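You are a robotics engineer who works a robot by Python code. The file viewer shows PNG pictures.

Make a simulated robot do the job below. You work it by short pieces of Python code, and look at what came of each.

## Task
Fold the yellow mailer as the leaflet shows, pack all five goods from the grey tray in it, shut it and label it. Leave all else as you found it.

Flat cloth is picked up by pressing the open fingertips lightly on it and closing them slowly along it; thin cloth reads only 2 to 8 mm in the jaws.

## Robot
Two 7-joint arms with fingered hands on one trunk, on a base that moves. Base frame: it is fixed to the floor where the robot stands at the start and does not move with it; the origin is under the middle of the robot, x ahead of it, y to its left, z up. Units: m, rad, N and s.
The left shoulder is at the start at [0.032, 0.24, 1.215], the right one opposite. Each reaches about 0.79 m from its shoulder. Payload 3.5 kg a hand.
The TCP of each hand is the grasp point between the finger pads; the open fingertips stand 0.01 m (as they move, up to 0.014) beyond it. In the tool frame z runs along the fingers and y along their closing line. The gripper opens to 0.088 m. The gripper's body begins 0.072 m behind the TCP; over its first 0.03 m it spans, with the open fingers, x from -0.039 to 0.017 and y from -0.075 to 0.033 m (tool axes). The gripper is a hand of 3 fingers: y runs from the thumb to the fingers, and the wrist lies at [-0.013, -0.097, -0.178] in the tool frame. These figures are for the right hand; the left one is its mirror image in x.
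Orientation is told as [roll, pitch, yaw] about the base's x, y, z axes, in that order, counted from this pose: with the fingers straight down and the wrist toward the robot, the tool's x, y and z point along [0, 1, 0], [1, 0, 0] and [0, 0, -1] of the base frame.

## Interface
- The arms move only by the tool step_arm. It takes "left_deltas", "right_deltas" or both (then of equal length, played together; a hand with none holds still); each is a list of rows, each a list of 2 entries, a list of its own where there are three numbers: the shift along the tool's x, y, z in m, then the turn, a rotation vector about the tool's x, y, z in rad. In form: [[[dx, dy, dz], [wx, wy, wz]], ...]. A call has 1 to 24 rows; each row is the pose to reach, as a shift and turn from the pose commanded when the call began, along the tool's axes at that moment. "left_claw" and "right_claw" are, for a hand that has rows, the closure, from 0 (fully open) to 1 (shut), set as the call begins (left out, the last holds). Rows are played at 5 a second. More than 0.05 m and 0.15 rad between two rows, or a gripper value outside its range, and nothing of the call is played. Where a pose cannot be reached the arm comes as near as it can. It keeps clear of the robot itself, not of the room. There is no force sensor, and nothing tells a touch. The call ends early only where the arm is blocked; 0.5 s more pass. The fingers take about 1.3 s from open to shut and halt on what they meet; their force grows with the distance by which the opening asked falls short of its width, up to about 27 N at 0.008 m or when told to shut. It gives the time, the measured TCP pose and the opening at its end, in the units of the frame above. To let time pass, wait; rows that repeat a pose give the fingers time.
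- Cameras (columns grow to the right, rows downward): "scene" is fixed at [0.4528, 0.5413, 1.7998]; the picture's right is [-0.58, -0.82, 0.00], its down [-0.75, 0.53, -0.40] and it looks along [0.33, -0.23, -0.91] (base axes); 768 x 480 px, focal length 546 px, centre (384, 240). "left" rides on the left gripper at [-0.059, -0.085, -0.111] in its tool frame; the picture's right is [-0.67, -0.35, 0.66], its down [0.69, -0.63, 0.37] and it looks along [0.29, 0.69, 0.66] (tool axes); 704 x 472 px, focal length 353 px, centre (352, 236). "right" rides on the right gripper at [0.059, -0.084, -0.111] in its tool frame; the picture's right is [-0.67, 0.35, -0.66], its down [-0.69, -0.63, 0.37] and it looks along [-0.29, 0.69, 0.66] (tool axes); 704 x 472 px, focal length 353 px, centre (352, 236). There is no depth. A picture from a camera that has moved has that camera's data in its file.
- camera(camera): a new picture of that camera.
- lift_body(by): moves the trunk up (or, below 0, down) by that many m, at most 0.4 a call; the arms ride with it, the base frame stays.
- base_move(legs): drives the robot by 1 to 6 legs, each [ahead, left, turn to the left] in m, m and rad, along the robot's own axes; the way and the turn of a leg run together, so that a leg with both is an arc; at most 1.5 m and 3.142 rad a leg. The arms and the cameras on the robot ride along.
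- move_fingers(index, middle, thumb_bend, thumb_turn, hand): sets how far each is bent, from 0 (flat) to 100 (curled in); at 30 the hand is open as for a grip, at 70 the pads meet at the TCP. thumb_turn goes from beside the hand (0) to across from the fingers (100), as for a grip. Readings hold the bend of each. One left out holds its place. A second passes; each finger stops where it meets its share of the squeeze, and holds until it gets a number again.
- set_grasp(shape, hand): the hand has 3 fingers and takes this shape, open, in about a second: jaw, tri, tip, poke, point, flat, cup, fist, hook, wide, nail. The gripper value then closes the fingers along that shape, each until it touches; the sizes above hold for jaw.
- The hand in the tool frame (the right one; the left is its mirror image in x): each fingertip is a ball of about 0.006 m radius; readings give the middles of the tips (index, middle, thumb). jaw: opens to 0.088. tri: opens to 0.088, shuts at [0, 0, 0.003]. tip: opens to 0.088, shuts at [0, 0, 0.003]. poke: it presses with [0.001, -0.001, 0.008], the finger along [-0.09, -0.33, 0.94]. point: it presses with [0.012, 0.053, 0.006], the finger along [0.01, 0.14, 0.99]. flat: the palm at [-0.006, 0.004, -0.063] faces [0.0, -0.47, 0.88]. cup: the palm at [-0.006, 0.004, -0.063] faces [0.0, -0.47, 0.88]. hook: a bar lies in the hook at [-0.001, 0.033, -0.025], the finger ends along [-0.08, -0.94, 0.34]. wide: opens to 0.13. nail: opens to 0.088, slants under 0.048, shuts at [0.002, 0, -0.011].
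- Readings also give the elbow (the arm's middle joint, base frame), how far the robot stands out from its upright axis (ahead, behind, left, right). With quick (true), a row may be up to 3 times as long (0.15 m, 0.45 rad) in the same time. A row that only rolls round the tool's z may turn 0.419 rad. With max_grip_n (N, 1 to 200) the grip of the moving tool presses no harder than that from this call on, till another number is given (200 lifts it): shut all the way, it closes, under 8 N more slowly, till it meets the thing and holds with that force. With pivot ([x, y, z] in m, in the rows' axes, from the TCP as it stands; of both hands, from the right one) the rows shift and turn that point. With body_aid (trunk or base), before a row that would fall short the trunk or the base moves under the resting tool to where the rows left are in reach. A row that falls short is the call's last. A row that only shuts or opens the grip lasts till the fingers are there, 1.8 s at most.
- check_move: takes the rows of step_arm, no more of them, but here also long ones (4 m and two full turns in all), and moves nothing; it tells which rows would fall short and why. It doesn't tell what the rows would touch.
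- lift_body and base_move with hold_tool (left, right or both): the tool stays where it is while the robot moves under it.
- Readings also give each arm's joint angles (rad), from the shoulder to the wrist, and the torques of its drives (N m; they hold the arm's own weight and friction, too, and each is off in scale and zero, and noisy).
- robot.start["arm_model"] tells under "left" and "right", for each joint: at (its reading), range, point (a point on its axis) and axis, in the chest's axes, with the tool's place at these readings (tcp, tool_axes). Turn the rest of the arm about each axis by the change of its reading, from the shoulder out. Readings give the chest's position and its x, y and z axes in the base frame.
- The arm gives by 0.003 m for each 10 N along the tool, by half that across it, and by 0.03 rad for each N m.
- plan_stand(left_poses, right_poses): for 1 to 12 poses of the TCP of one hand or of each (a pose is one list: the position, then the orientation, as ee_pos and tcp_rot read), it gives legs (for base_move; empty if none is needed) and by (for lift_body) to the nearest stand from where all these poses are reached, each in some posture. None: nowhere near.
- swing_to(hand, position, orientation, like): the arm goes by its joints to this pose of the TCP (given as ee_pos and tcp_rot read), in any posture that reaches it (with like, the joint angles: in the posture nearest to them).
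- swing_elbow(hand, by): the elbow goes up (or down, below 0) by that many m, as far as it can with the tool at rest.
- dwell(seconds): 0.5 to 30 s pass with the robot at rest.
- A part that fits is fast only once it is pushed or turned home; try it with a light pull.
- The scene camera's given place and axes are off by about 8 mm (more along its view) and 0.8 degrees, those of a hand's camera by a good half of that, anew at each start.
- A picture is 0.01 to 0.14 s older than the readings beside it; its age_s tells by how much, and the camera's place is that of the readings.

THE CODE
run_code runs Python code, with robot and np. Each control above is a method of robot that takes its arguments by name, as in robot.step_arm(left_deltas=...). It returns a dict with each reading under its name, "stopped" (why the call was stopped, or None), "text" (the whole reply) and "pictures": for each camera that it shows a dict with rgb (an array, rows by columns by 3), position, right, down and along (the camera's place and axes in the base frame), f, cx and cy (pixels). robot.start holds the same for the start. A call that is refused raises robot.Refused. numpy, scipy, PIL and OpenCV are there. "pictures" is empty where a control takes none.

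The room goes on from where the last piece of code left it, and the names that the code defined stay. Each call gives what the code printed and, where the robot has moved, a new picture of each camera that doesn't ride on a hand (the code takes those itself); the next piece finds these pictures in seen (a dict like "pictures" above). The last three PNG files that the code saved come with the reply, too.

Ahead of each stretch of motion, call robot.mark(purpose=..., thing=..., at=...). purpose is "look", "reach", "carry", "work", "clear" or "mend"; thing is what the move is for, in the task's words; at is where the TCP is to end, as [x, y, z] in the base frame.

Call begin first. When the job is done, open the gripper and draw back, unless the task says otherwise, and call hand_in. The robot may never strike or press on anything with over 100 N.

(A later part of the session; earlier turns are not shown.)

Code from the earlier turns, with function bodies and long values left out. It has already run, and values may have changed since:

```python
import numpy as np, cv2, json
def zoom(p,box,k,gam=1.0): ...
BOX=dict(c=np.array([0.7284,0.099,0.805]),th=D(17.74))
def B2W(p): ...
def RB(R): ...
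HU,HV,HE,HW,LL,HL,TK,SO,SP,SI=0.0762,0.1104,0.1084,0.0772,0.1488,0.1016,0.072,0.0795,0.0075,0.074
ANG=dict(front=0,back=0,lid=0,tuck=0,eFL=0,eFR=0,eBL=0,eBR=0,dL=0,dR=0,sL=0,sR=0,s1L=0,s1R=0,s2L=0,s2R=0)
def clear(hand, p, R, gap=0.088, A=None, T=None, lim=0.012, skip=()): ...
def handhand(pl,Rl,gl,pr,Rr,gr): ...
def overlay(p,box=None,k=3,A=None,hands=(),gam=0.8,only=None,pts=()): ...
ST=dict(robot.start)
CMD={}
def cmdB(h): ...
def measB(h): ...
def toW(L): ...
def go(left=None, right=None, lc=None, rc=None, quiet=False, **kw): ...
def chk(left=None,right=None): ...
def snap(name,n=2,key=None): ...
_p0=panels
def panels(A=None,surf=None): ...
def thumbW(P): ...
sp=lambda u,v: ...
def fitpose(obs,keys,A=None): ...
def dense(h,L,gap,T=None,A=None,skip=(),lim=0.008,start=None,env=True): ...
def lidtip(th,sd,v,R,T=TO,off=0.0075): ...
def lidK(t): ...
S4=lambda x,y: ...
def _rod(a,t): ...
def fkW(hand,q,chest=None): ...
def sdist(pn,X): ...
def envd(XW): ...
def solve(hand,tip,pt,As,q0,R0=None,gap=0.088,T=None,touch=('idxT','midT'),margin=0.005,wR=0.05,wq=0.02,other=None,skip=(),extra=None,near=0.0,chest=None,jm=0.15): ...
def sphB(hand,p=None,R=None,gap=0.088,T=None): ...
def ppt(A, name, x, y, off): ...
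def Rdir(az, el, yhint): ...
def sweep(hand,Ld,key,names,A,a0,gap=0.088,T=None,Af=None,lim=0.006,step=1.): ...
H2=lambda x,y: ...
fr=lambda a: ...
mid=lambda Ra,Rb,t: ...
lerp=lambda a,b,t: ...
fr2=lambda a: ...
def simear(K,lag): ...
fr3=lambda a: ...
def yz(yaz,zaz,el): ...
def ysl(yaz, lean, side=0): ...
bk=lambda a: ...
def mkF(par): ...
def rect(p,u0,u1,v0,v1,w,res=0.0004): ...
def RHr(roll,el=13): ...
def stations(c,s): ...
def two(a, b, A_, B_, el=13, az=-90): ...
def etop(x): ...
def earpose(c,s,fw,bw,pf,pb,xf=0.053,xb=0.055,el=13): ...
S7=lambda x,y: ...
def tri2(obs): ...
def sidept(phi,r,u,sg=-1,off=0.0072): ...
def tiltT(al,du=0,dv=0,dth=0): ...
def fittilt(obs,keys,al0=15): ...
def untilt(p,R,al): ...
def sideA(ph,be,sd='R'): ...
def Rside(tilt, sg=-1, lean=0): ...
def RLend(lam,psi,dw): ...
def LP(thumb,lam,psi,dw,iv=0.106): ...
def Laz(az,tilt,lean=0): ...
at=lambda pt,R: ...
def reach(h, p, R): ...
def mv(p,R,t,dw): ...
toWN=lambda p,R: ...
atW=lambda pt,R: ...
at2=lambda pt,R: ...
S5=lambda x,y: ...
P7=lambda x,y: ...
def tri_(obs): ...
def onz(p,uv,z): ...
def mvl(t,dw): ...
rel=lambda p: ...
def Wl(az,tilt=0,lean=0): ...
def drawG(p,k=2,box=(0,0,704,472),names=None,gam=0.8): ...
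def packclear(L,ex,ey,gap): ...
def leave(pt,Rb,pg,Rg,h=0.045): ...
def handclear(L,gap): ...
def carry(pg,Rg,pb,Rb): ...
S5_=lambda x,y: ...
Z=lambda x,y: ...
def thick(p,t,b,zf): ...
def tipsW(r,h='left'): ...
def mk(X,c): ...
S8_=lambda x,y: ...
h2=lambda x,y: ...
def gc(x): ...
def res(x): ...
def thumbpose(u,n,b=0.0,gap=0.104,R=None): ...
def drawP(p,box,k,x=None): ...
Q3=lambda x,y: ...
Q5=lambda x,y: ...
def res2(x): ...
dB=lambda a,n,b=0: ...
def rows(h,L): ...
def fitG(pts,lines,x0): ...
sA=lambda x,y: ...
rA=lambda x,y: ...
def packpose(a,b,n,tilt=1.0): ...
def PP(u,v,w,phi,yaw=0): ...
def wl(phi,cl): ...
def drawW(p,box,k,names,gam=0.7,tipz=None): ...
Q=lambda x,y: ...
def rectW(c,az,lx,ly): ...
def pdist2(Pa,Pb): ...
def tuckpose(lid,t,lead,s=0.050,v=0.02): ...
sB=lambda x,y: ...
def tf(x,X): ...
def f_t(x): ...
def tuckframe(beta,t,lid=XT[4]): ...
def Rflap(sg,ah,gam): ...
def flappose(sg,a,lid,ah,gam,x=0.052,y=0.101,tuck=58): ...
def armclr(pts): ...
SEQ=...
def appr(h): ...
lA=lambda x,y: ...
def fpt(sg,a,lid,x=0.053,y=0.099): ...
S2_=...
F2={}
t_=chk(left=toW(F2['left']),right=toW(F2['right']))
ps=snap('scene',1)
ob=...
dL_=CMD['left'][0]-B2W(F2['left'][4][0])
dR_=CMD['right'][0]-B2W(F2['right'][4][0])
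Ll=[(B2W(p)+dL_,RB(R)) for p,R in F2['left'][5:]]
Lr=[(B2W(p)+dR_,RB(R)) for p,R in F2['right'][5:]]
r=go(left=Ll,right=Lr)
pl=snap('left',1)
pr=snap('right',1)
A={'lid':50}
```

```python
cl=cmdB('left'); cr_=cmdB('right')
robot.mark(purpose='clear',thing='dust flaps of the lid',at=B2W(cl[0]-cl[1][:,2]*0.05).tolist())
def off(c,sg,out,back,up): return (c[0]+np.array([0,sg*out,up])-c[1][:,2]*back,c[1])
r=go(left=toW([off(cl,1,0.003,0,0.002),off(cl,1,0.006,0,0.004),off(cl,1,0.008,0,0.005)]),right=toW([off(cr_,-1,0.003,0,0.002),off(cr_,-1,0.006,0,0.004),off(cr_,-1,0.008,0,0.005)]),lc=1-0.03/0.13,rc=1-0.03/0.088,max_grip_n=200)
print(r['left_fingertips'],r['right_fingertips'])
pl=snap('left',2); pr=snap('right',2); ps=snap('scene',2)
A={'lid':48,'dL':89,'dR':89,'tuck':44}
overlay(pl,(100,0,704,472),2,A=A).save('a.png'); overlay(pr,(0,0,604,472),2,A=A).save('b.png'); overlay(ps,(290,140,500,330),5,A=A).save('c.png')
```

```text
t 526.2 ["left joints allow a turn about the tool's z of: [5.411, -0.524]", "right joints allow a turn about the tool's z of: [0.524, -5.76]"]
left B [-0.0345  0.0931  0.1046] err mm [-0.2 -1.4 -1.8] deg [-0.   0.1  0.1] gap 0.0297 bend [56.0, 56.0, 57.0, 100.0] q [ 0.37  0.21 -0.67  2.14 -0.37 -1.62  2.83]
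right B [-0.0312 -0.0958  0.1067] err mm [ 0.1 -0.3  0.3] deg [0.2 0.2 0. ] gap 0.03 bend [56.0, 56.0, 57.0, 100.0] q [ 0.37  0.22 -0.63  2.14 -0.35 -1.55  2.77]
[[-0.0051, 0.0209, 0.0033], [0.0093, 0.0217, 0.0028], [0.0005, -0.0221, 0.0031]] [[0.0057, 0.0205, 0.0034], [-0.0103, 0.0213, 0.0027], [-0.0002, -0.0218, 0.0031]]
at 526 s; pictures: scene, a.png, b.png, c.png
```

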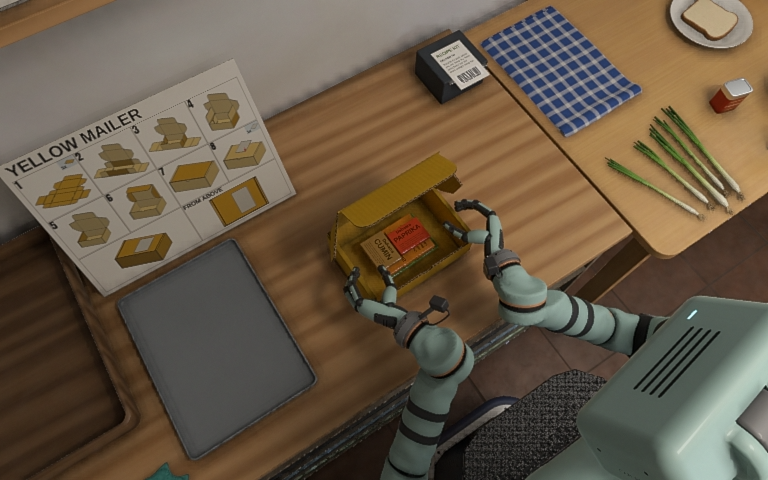

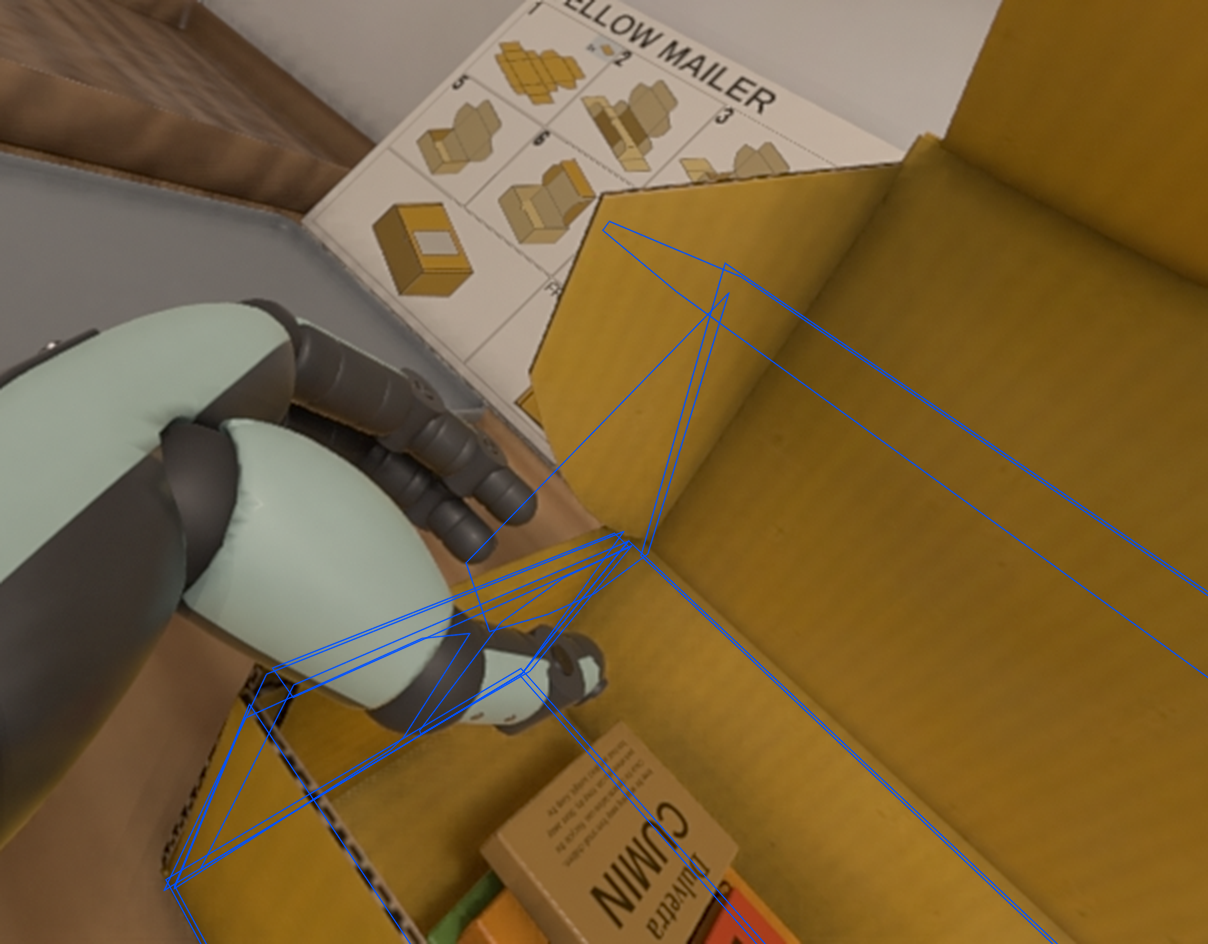

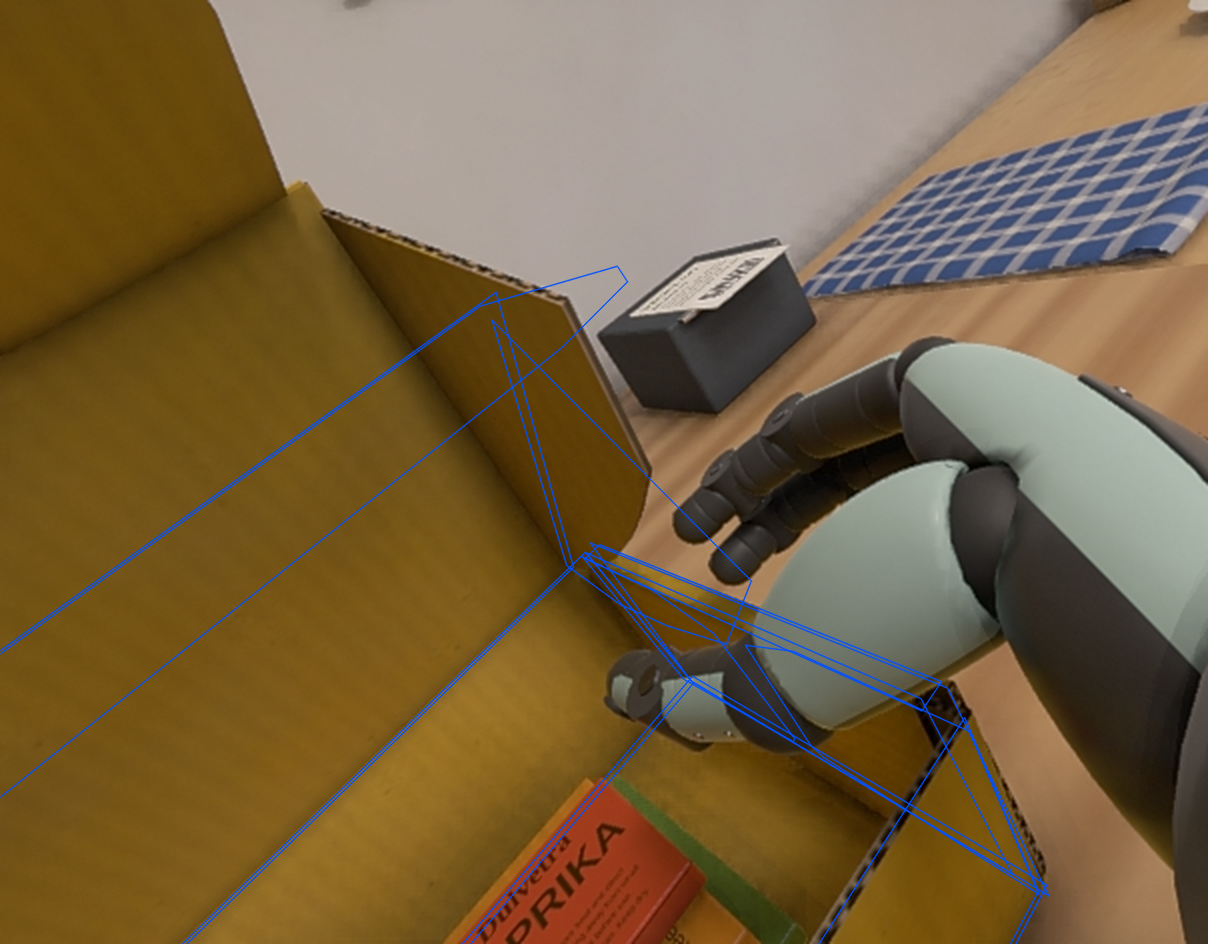

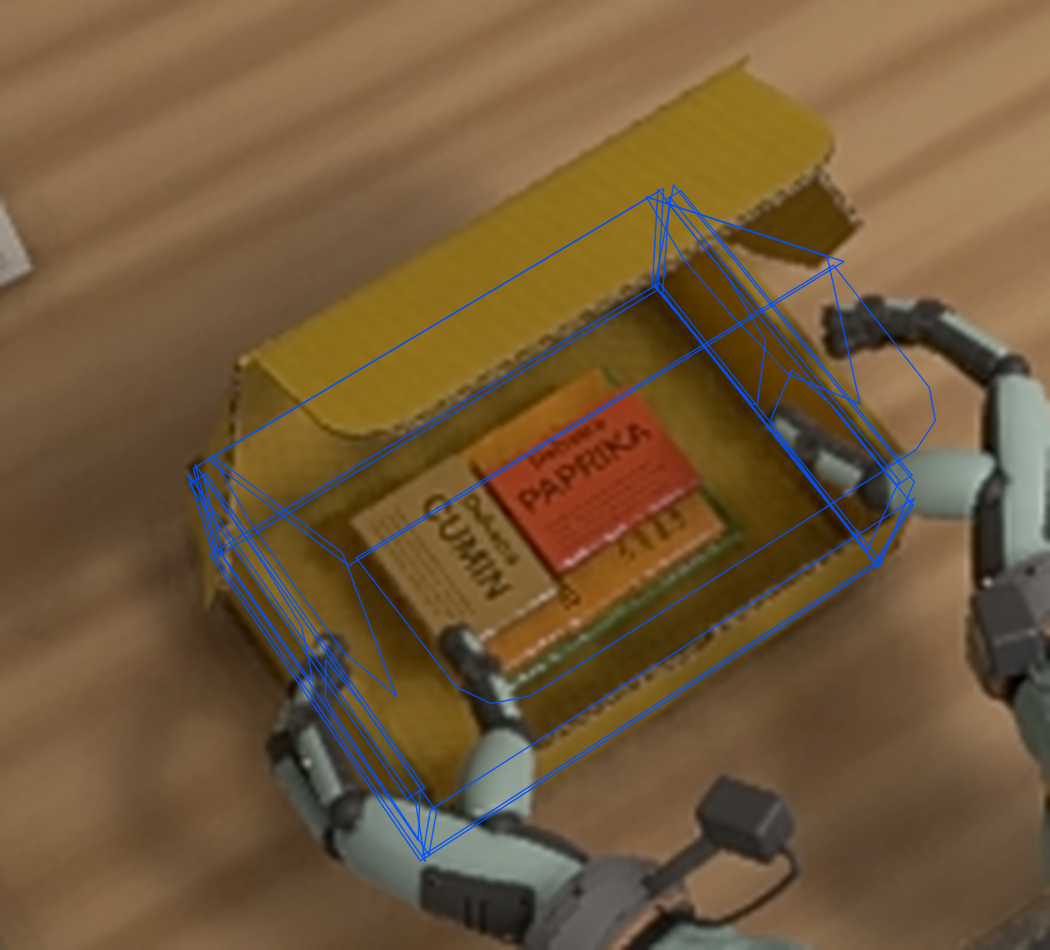

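```python
import inspect
ps=snap('scene',3); pl=snap('left',2); pr=snap('right',2)
zoom(ps,(260,90,520,340),4).save('a.png')
zoom(pl,(0,0,704,472),2).save('b.png')
zoom(pr,(0,0,704,472),2).save('c.png')
for h in ('left','right'):
    print(h, measB(h)[0], ST[h+'_fingertips'])
print({k:v for k,v in ST.items() if k not in ('text','pictures')})
```

```text
left [-0.0345  0.0931  0.1046] [[-0.0051, 0.0209, 0.0033], [0.0093, 0.0217, 0.0028], [0.0005, -0.0221, 0.0031]]
right [-0.0312 -0.0958  0.1067] [[0.0057, 0.0205, 0.0034], [-0.0103, 0.0213, 0.0027], [-0.0002, -0.0218, 0.0031]]
{'stopped': None, 'time_s': 526.2, 'left_ee_pos': [0.7427, 0.3691, 0.908], 'left_tcp_rot': [-1.308, 0.001, 1.106], 'left_finger_gap': 0.0297, 'left_shape': 'wide', 'left_bend': [56.0, 56.0, 57.0, 100.0], 'left_fingertips': [[-0.0051, 0.0209, 0.0033], [0.0093, 0.0217, 0.0028], [0.0005, -0.0221, 0.0031]], 'left_joint angles': [0.37, 0.213, -0.67, 2.142, -0.374, -1.623, 2.833], 'left_joint torques': [6.29, -1.31, 1.24, 4.27, -0.45, 0.09, -0.03], 'left_elbow': [0.3892, 0.5719, 0.8183], 'right_ee_pos': [0.7404, 0.1802, 0.9101], 'right_tcp_rot': [1.307, 0.004, -1.164], 'right_finger_gap': 0.03, 'right_shape': 'jaw', 'right_bend': [56.0, 56.0, 57.0, 100.0], 'right_fingertips': [[0.0057, 0.0205, 0.0034], [-0.0103, 0.0213, 0.0027], [-0.0002, -0.0218, 0.0031]], 'right_joint angles': [0.367, 0.218, -0.63, 2.143, -0.351, -1.548, 2.77], 'right_joint torques': [7.35, -1.21, 1.07, 3.64, -0.44, 0.15, 0.05], 'right_elbow': [0.3629, 0.0135, 0.817], 'trunk travel left (down, up)': [-0.192, 0.262], 'robot x, y, heading': [0.2287, 0.3027, -0.045], 'stands out': [0.542, 0.233, 0.349, 0.351], 'chest position': [0.2542, 0.3002, 1.1135], 'chest axes': [[0.982, -0.0469, -0.1829], [0.0477, 0.9989, 0.0], [0.1827, -0.0088, 0.9831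]], 'arm_model': {'left': {'at': [0.02932, -0.12654, -0.12357, 2.43229, 0.57823, -2.17712, 0.75189], 'range': [[-1.15192, 2.96706], [-0.40143, 2.56563], [-2.56563, 2.56563], [0.03491, 2.51327], [-2.86234, 2.86234], [-2.86234, 2.86234], [-3.00197, 3.00197]], 'point': [[0.038, 0.1728, 0.0011], [0.0386, 0.2402, 0.0011], [0.0411, 0.2288, -0.0885], [0.0757, 0.1984, -0.2962], [0.155, 0.1942, -0.2423], [0.2762, 0.1962, -0.0904], [0.3124, 0.1962, -0.1317]], 'axis': [[0.0005, -0.9553, -0.2957], [0.9995, -0.0087, 0.0297], [-0.0283, 0.1262, 0.9916], [-0.1354, -0.9833, 0.1213], [-0.6235, -0.0105, -0.7817], [-0.7744, -0.6325, -0.0136], [-0.6589, -0.0001, 0.7522]], 'slides': [False, False, False, False, False, False, False], 'tcp': [0.3859, 0.1836, -0.2606], 'tool_axes': [[0.0, 1.0, 0.0002], [0.9973, 0.0, 0.0735], [0.0735, 0.0002, -0.9973]]}, 'right': {'at': [0.4564, -0.07575, -0.1967, 2.02371, 0.59359, -2.21517, 1.03655], 'range': [[-1.15192, 2.96706], [-0.40143, 2.56563], [-2.56563, 2.56563], [0.03491, 2.51327], [-2.86234, 2.86234], [-2.86234, 2.86234], [-3.00197, 3.00197]], 'point': [[0.038, -0.1732, 0.0011], [0.0468, -0.24, 0.003], [0.0839, -0.2306, -0.0788], [0.1952, -0.1994, -0.2575], [0.2698, -0.1705, -0.2047], [0.3831, -0.1233, -0.0539], [0.4193, -0.1234, -0.0953]], 'axis': [[-0.0005, -0.9554, 0.2954], [-0.897, -0.1302, -0.4225], [0.4114, 0.1039, -0.9055], [0.3339, -0.9416, 0.0437], [0.5826, 0.2426, 0.7757], [0.89, -0.4414, 0.1145], [0.6586, -0.0004, -0.7525]], 'slides': [False, False, False, False, False, False, False], 'tcp': [0.4927, -0.1107, -0.2242], 'tool_axes': [[0.0005, 1.0, -0.0001], [0.9973, -0.0005, 0.0731], [0.0731, -0.0002, -0.9973]]}}, "left joints allow a turn about the tool's z of": [5.411, -0.524], "right joints allow a turn about the tool's z of": [0.524, -5.76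], 'taken': ''}
at 526 s; pictures: a.png, b.png, c.png
```

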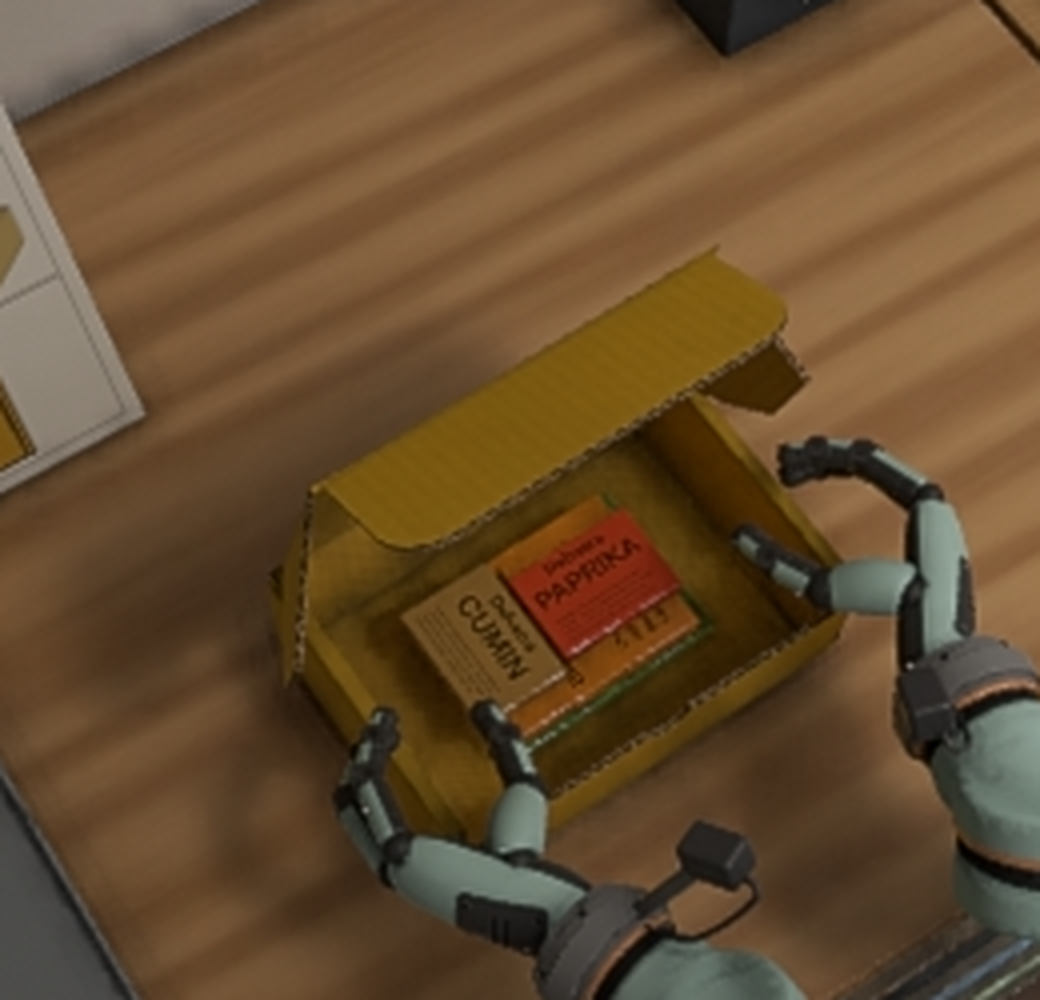

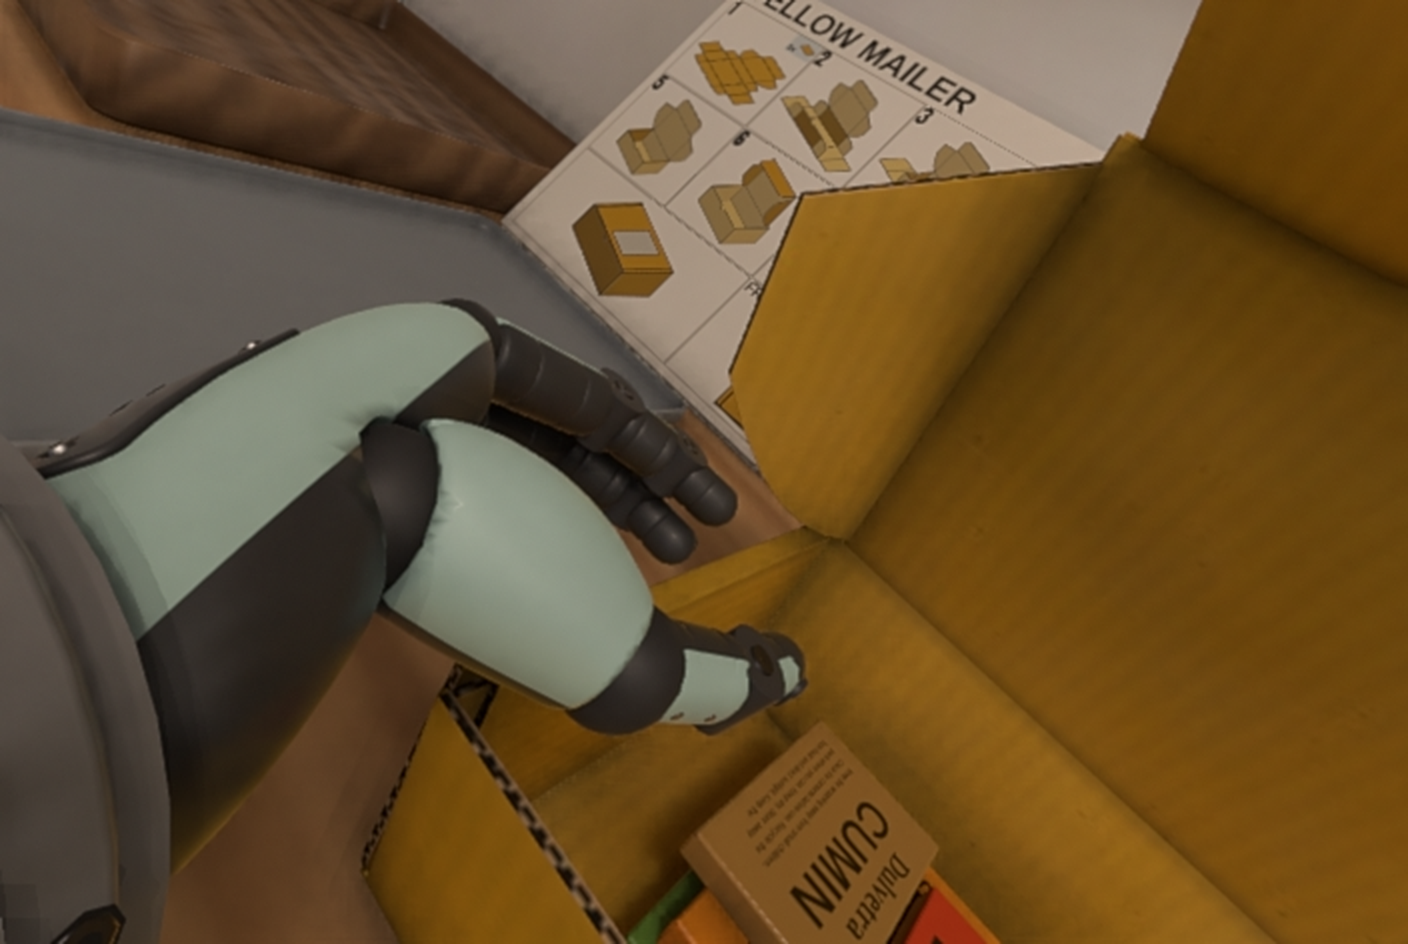

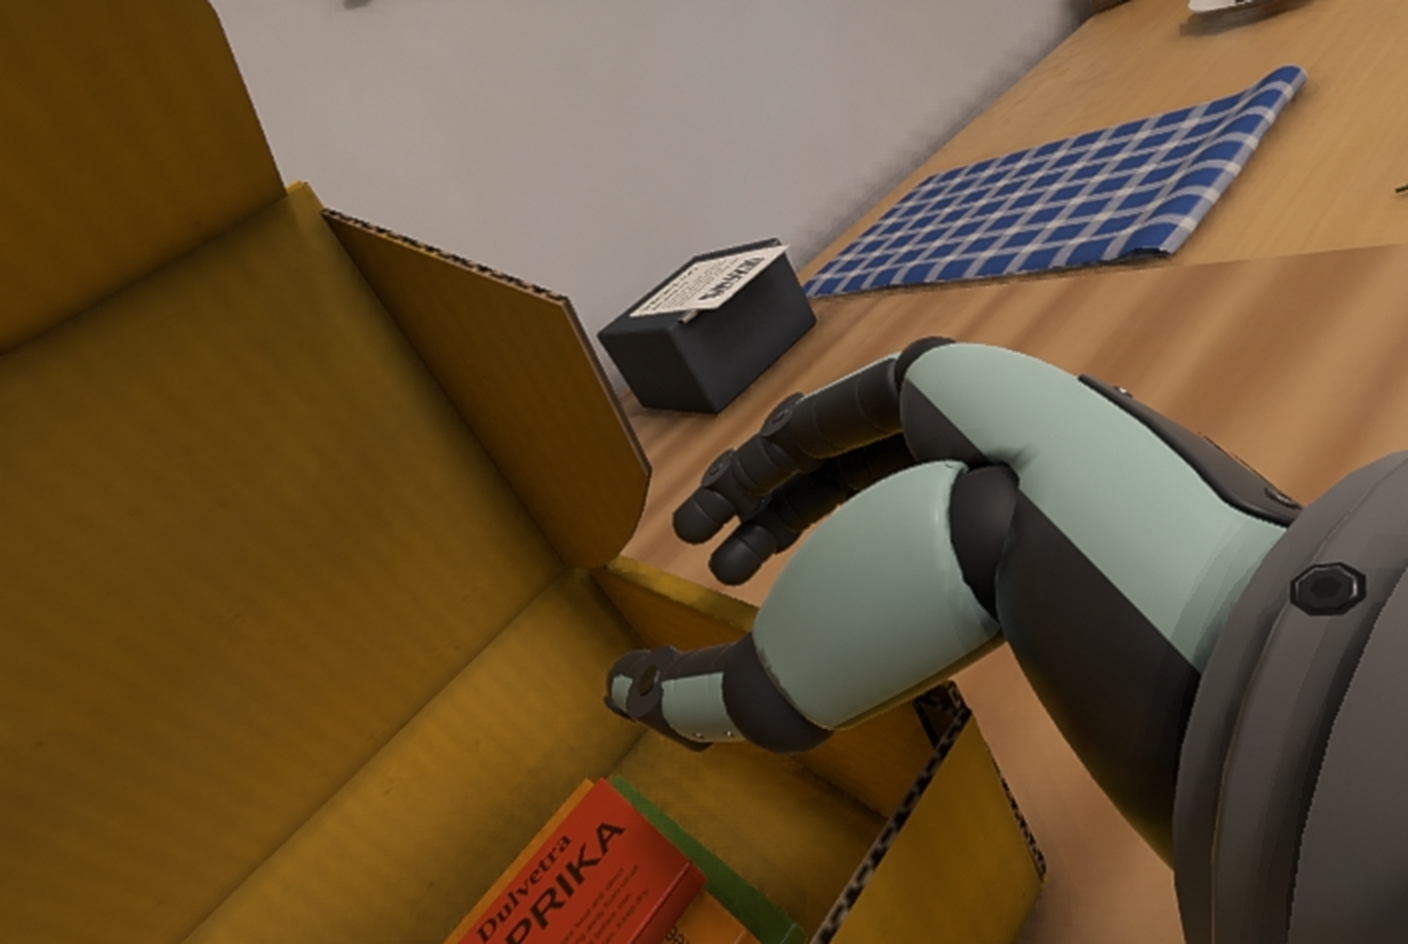

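```python
sB=lambda x,y:(260+x/4,90+y/4)
obs=[(ps,'lid',(LL,-HL),sB(717,246)),(ps,'lid',(LL,HL),sB(310,490)),(ps,'dR',(.068,.117),sB(806,380)),(ps,'dR',(.068,.065),sB(773,413)),(ps,'dL',(.068,.117),sB(286,684)),
(pl,'dL',(.068,.117),h2(802,195)),(pl,'dL',(.068,.065),h2(730,372)),(pl,'lid',(LL,HL),h2(1125,133)),
(pr,'dR',(.068,.117),h2(568,298)),(pr,'dR',(.068,.065),h2(651,472)),(pr,'lid',(LL,-HL),h2(302,183))]
BOX0=dict(BOX)
fitpose(obs,['lid','dL','dR'],A={'lid':12,'dL':55,'dR':55})
print(BOX,ANG)
overlay(ps,(260,90,520,340),4).save('a.png'); overlay(pl,None,2).save('b.png'); overlay(pr,None,2).save('c.png')
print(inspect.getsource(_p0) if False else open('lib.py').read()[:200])
print(SEQ); 
```

```text
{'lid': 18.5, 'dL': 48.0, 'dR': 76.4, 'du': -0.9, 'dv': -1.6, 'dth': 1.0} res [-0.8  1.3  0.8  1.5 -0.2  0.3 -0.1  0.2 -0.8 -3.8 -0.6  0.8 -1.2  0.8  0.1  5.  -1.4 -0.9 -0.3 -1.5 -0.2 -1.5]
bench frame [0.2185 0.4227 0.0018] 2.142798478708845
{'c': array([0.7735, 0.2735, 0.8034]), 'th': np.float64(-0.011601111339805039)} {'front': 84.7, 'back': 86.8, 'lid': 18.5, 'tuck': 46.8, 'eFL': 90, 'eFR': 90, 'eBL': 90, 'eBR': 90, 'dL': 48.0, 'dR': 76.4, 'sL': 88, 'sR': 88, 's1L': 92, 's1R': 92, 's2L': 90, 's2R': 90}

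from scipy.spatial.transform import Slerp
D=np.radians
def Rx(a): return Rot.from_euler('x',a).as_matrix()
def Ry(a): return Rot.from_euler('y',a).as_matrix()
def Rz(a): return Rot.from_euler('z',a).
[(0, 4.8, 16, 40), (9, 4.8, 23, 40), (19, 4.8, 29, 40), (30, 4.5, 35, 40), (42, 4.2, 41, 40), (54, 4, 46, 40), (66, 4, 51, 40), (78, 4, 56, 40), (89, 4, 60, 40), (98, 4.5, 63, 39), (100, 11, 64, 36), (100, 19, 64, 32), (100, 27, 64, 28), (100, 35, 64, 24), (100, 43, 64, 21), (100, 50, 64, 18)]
at 526 s; pictures: a.png, b.png, c.png
```

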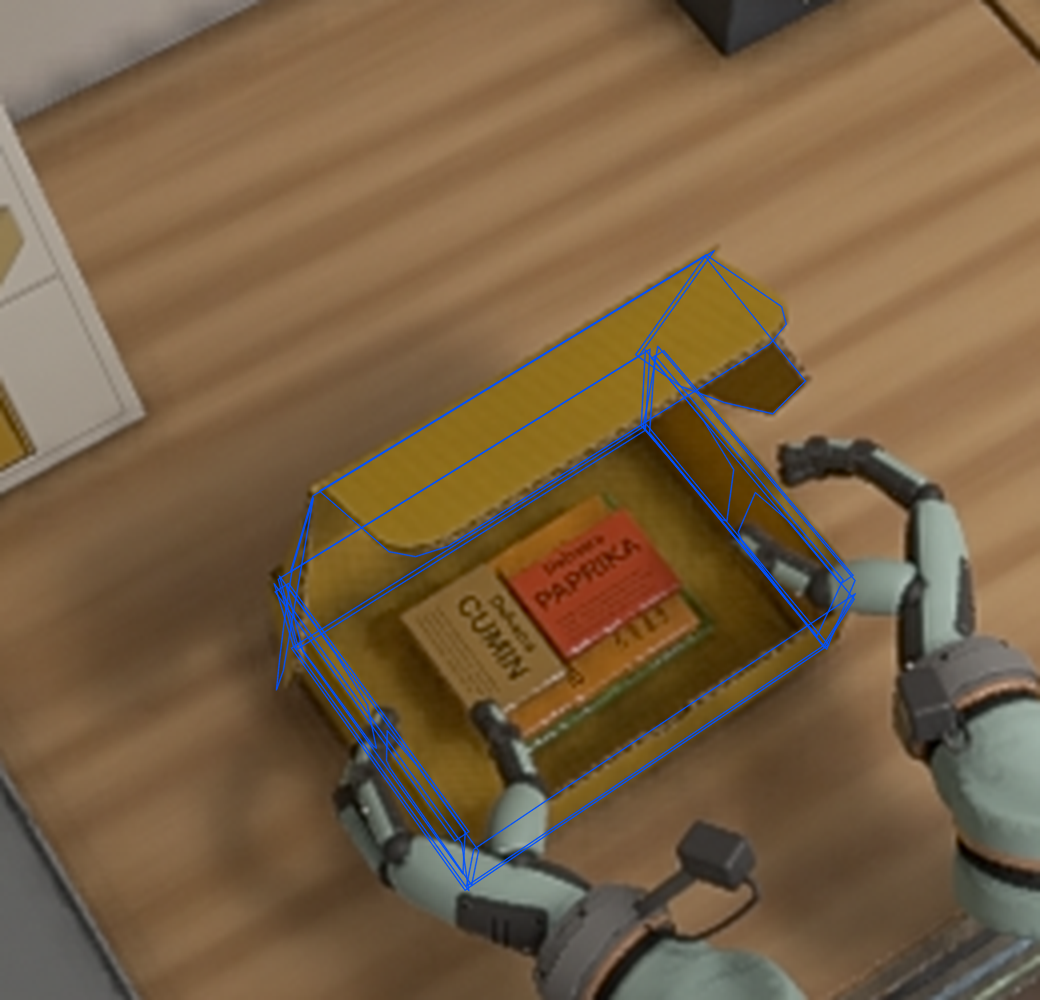

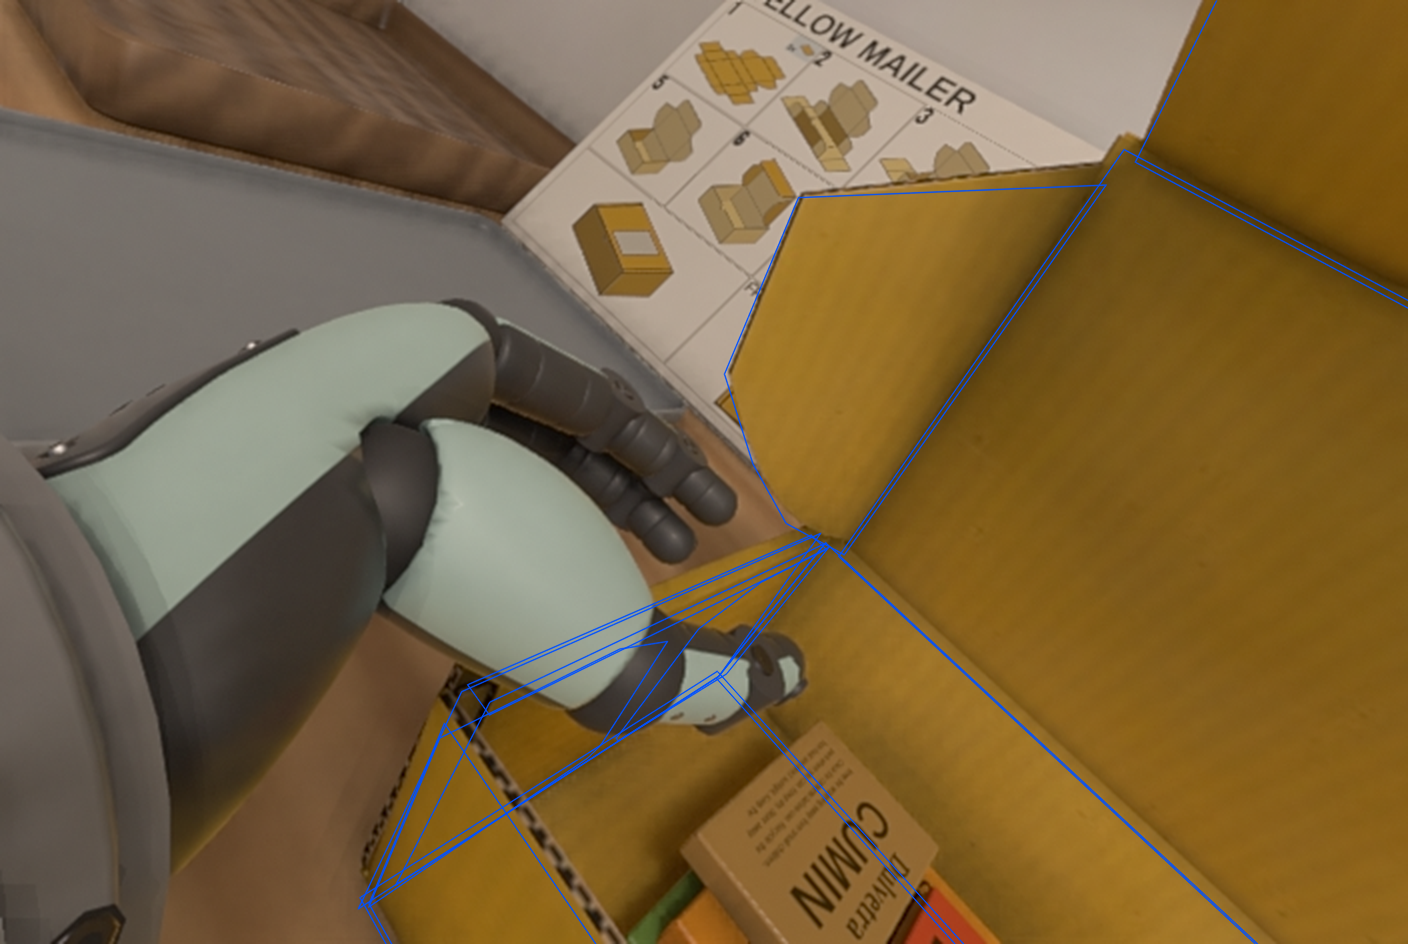

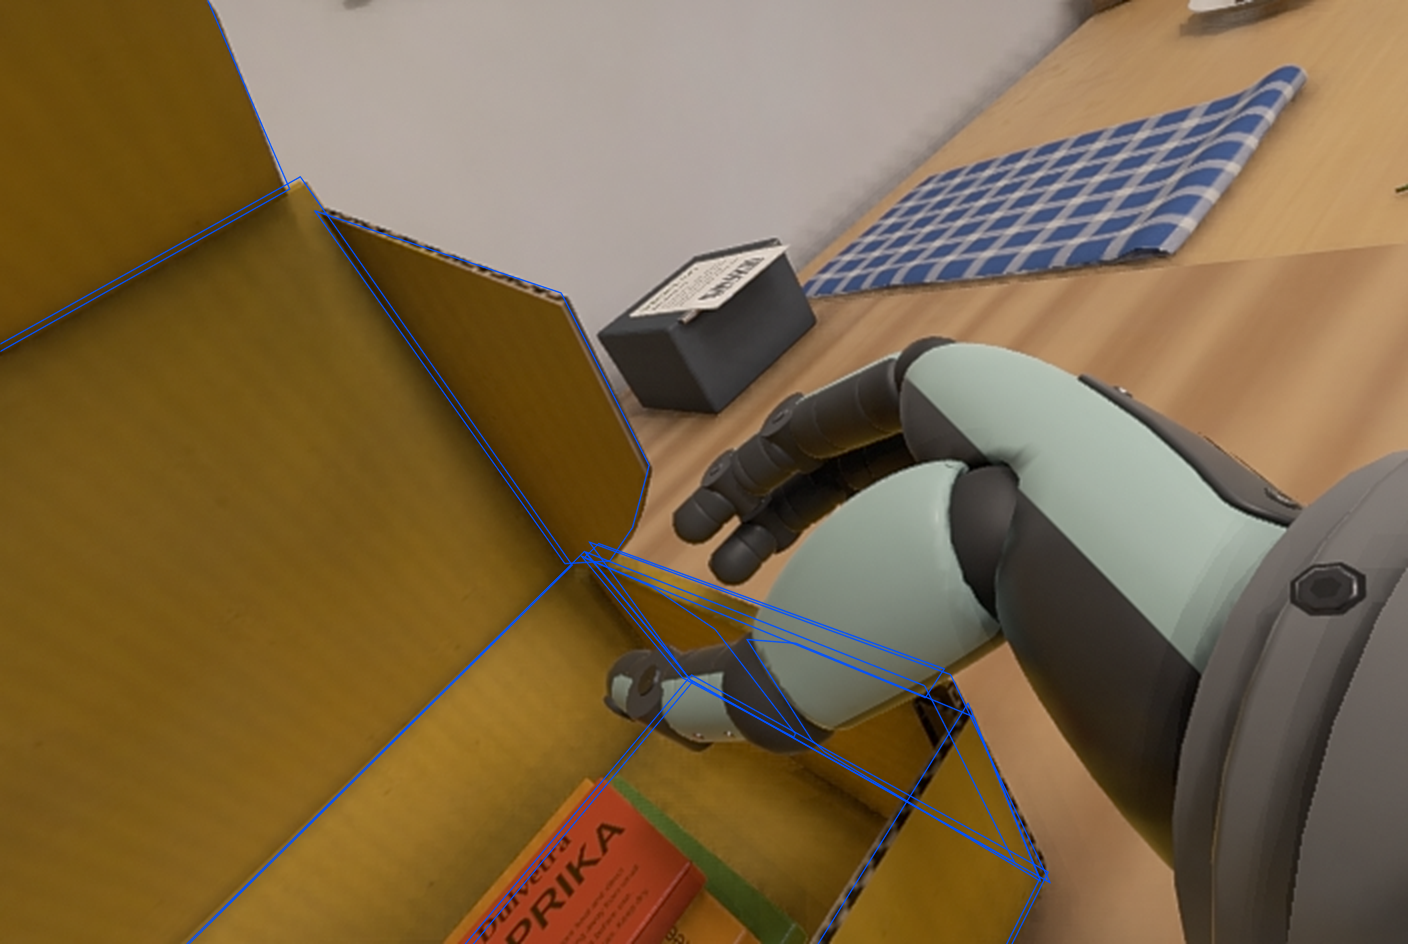

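```python
BOX.update(BOX0)
for k,q in panels().items(): print(k,np.round(q['xy'],4).tolist())
overlay(ps,(260,90,520,340),4).save('a.png'); overlay(pl,(150,200,500,472),4).save('b.png'); overlay(pr,(250,200,600,472),4).save('c.png')
```

```text
base [[-0.0762, -0.1104], [0.0762, -0.1104], [0.0762, 0.1104], [-0.0762, 0.1104]]
front [[0.0, -0.1084], [0.0772, -0.1084], [0.0772, 0.1084], [0.0, 0.1084]]
eFL [[0.0, 0.004], [0.069, 0.004], [0.0725, 0.008], [0.0725, 0.06], [0.048, 0.072], [0.0, 0.076]]
eFR [[0.0, 0.004], [0.069, 0.004], [0.0725, 0.008], [0.0725, 0.06], [0.048, 0.072], [0.0, 0.076]]
back [[0.0, -0.1084], [0.0772, -0.1084], [0.0772, 0.1084], [0.0, 0.1084]]
eBL [[0.0, 0.004], [0.069, 0.004], [0.0725, 0.008], [0.0725, 0.06], [0.048, 0.072], [0.0, 0.076]]
eBR [[0.0, 0.004], [0.069, 0.004], [0.0725, 0.008], [0.0725, 0.06], [0.048, 0.072], [0.0, 0.076]]
lid [[0.0, -0.1016], [0.1488, -0.1016], [0.1488, 0.1016], [0.0, 0.1016]]
dL [[0.0, 0.002], [0.027, 0.012], [0.048, 0.035], [0.068, 0.065], [0.068, 0.117], [0.0, 0.141]]
dR [[0.0, 0.002], [0.027, 0.012], [0.048, 0.035], [0.068, 0.065], [0.068, 0.117], [0.0, 0.141]]
tuck [[0.0, -0.098], [0.056, -0.096], [0.067, -0.09], [0.072, -0.078], [0.072, 0.078], [0.067, 0.09], [0.056, 0.096], [0.0, 0.098]]
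sL [[0.0, -0.077], [0.0795, -0.077], [0.0795, 0.077], [0.0, 0.077]]
s1L [[0.0, -0.074], [0.0075, -0.074], [0.0075, 0.074], [0.0, 0.074]]
s2L [[0.0, -0.0735], [0.074, -0.07], [0.074, 0.07], [0.0, 0.0735]]
sR [[0.0, -0.077], [0.0795, -0.077], [0.0795, 0.077], [0.0, 0.077]]
s1R [[0.0, -0.074], [0.0075, -0.074], [0.0075, 0.074], [0.0, 0.074]]
s2R [[0.0, -0.0735], [0.074, -0.07], [0.074, 0.07], [0.0, 0.0735]]
at 526 s; pictures: a.png, b.png, c.png
```

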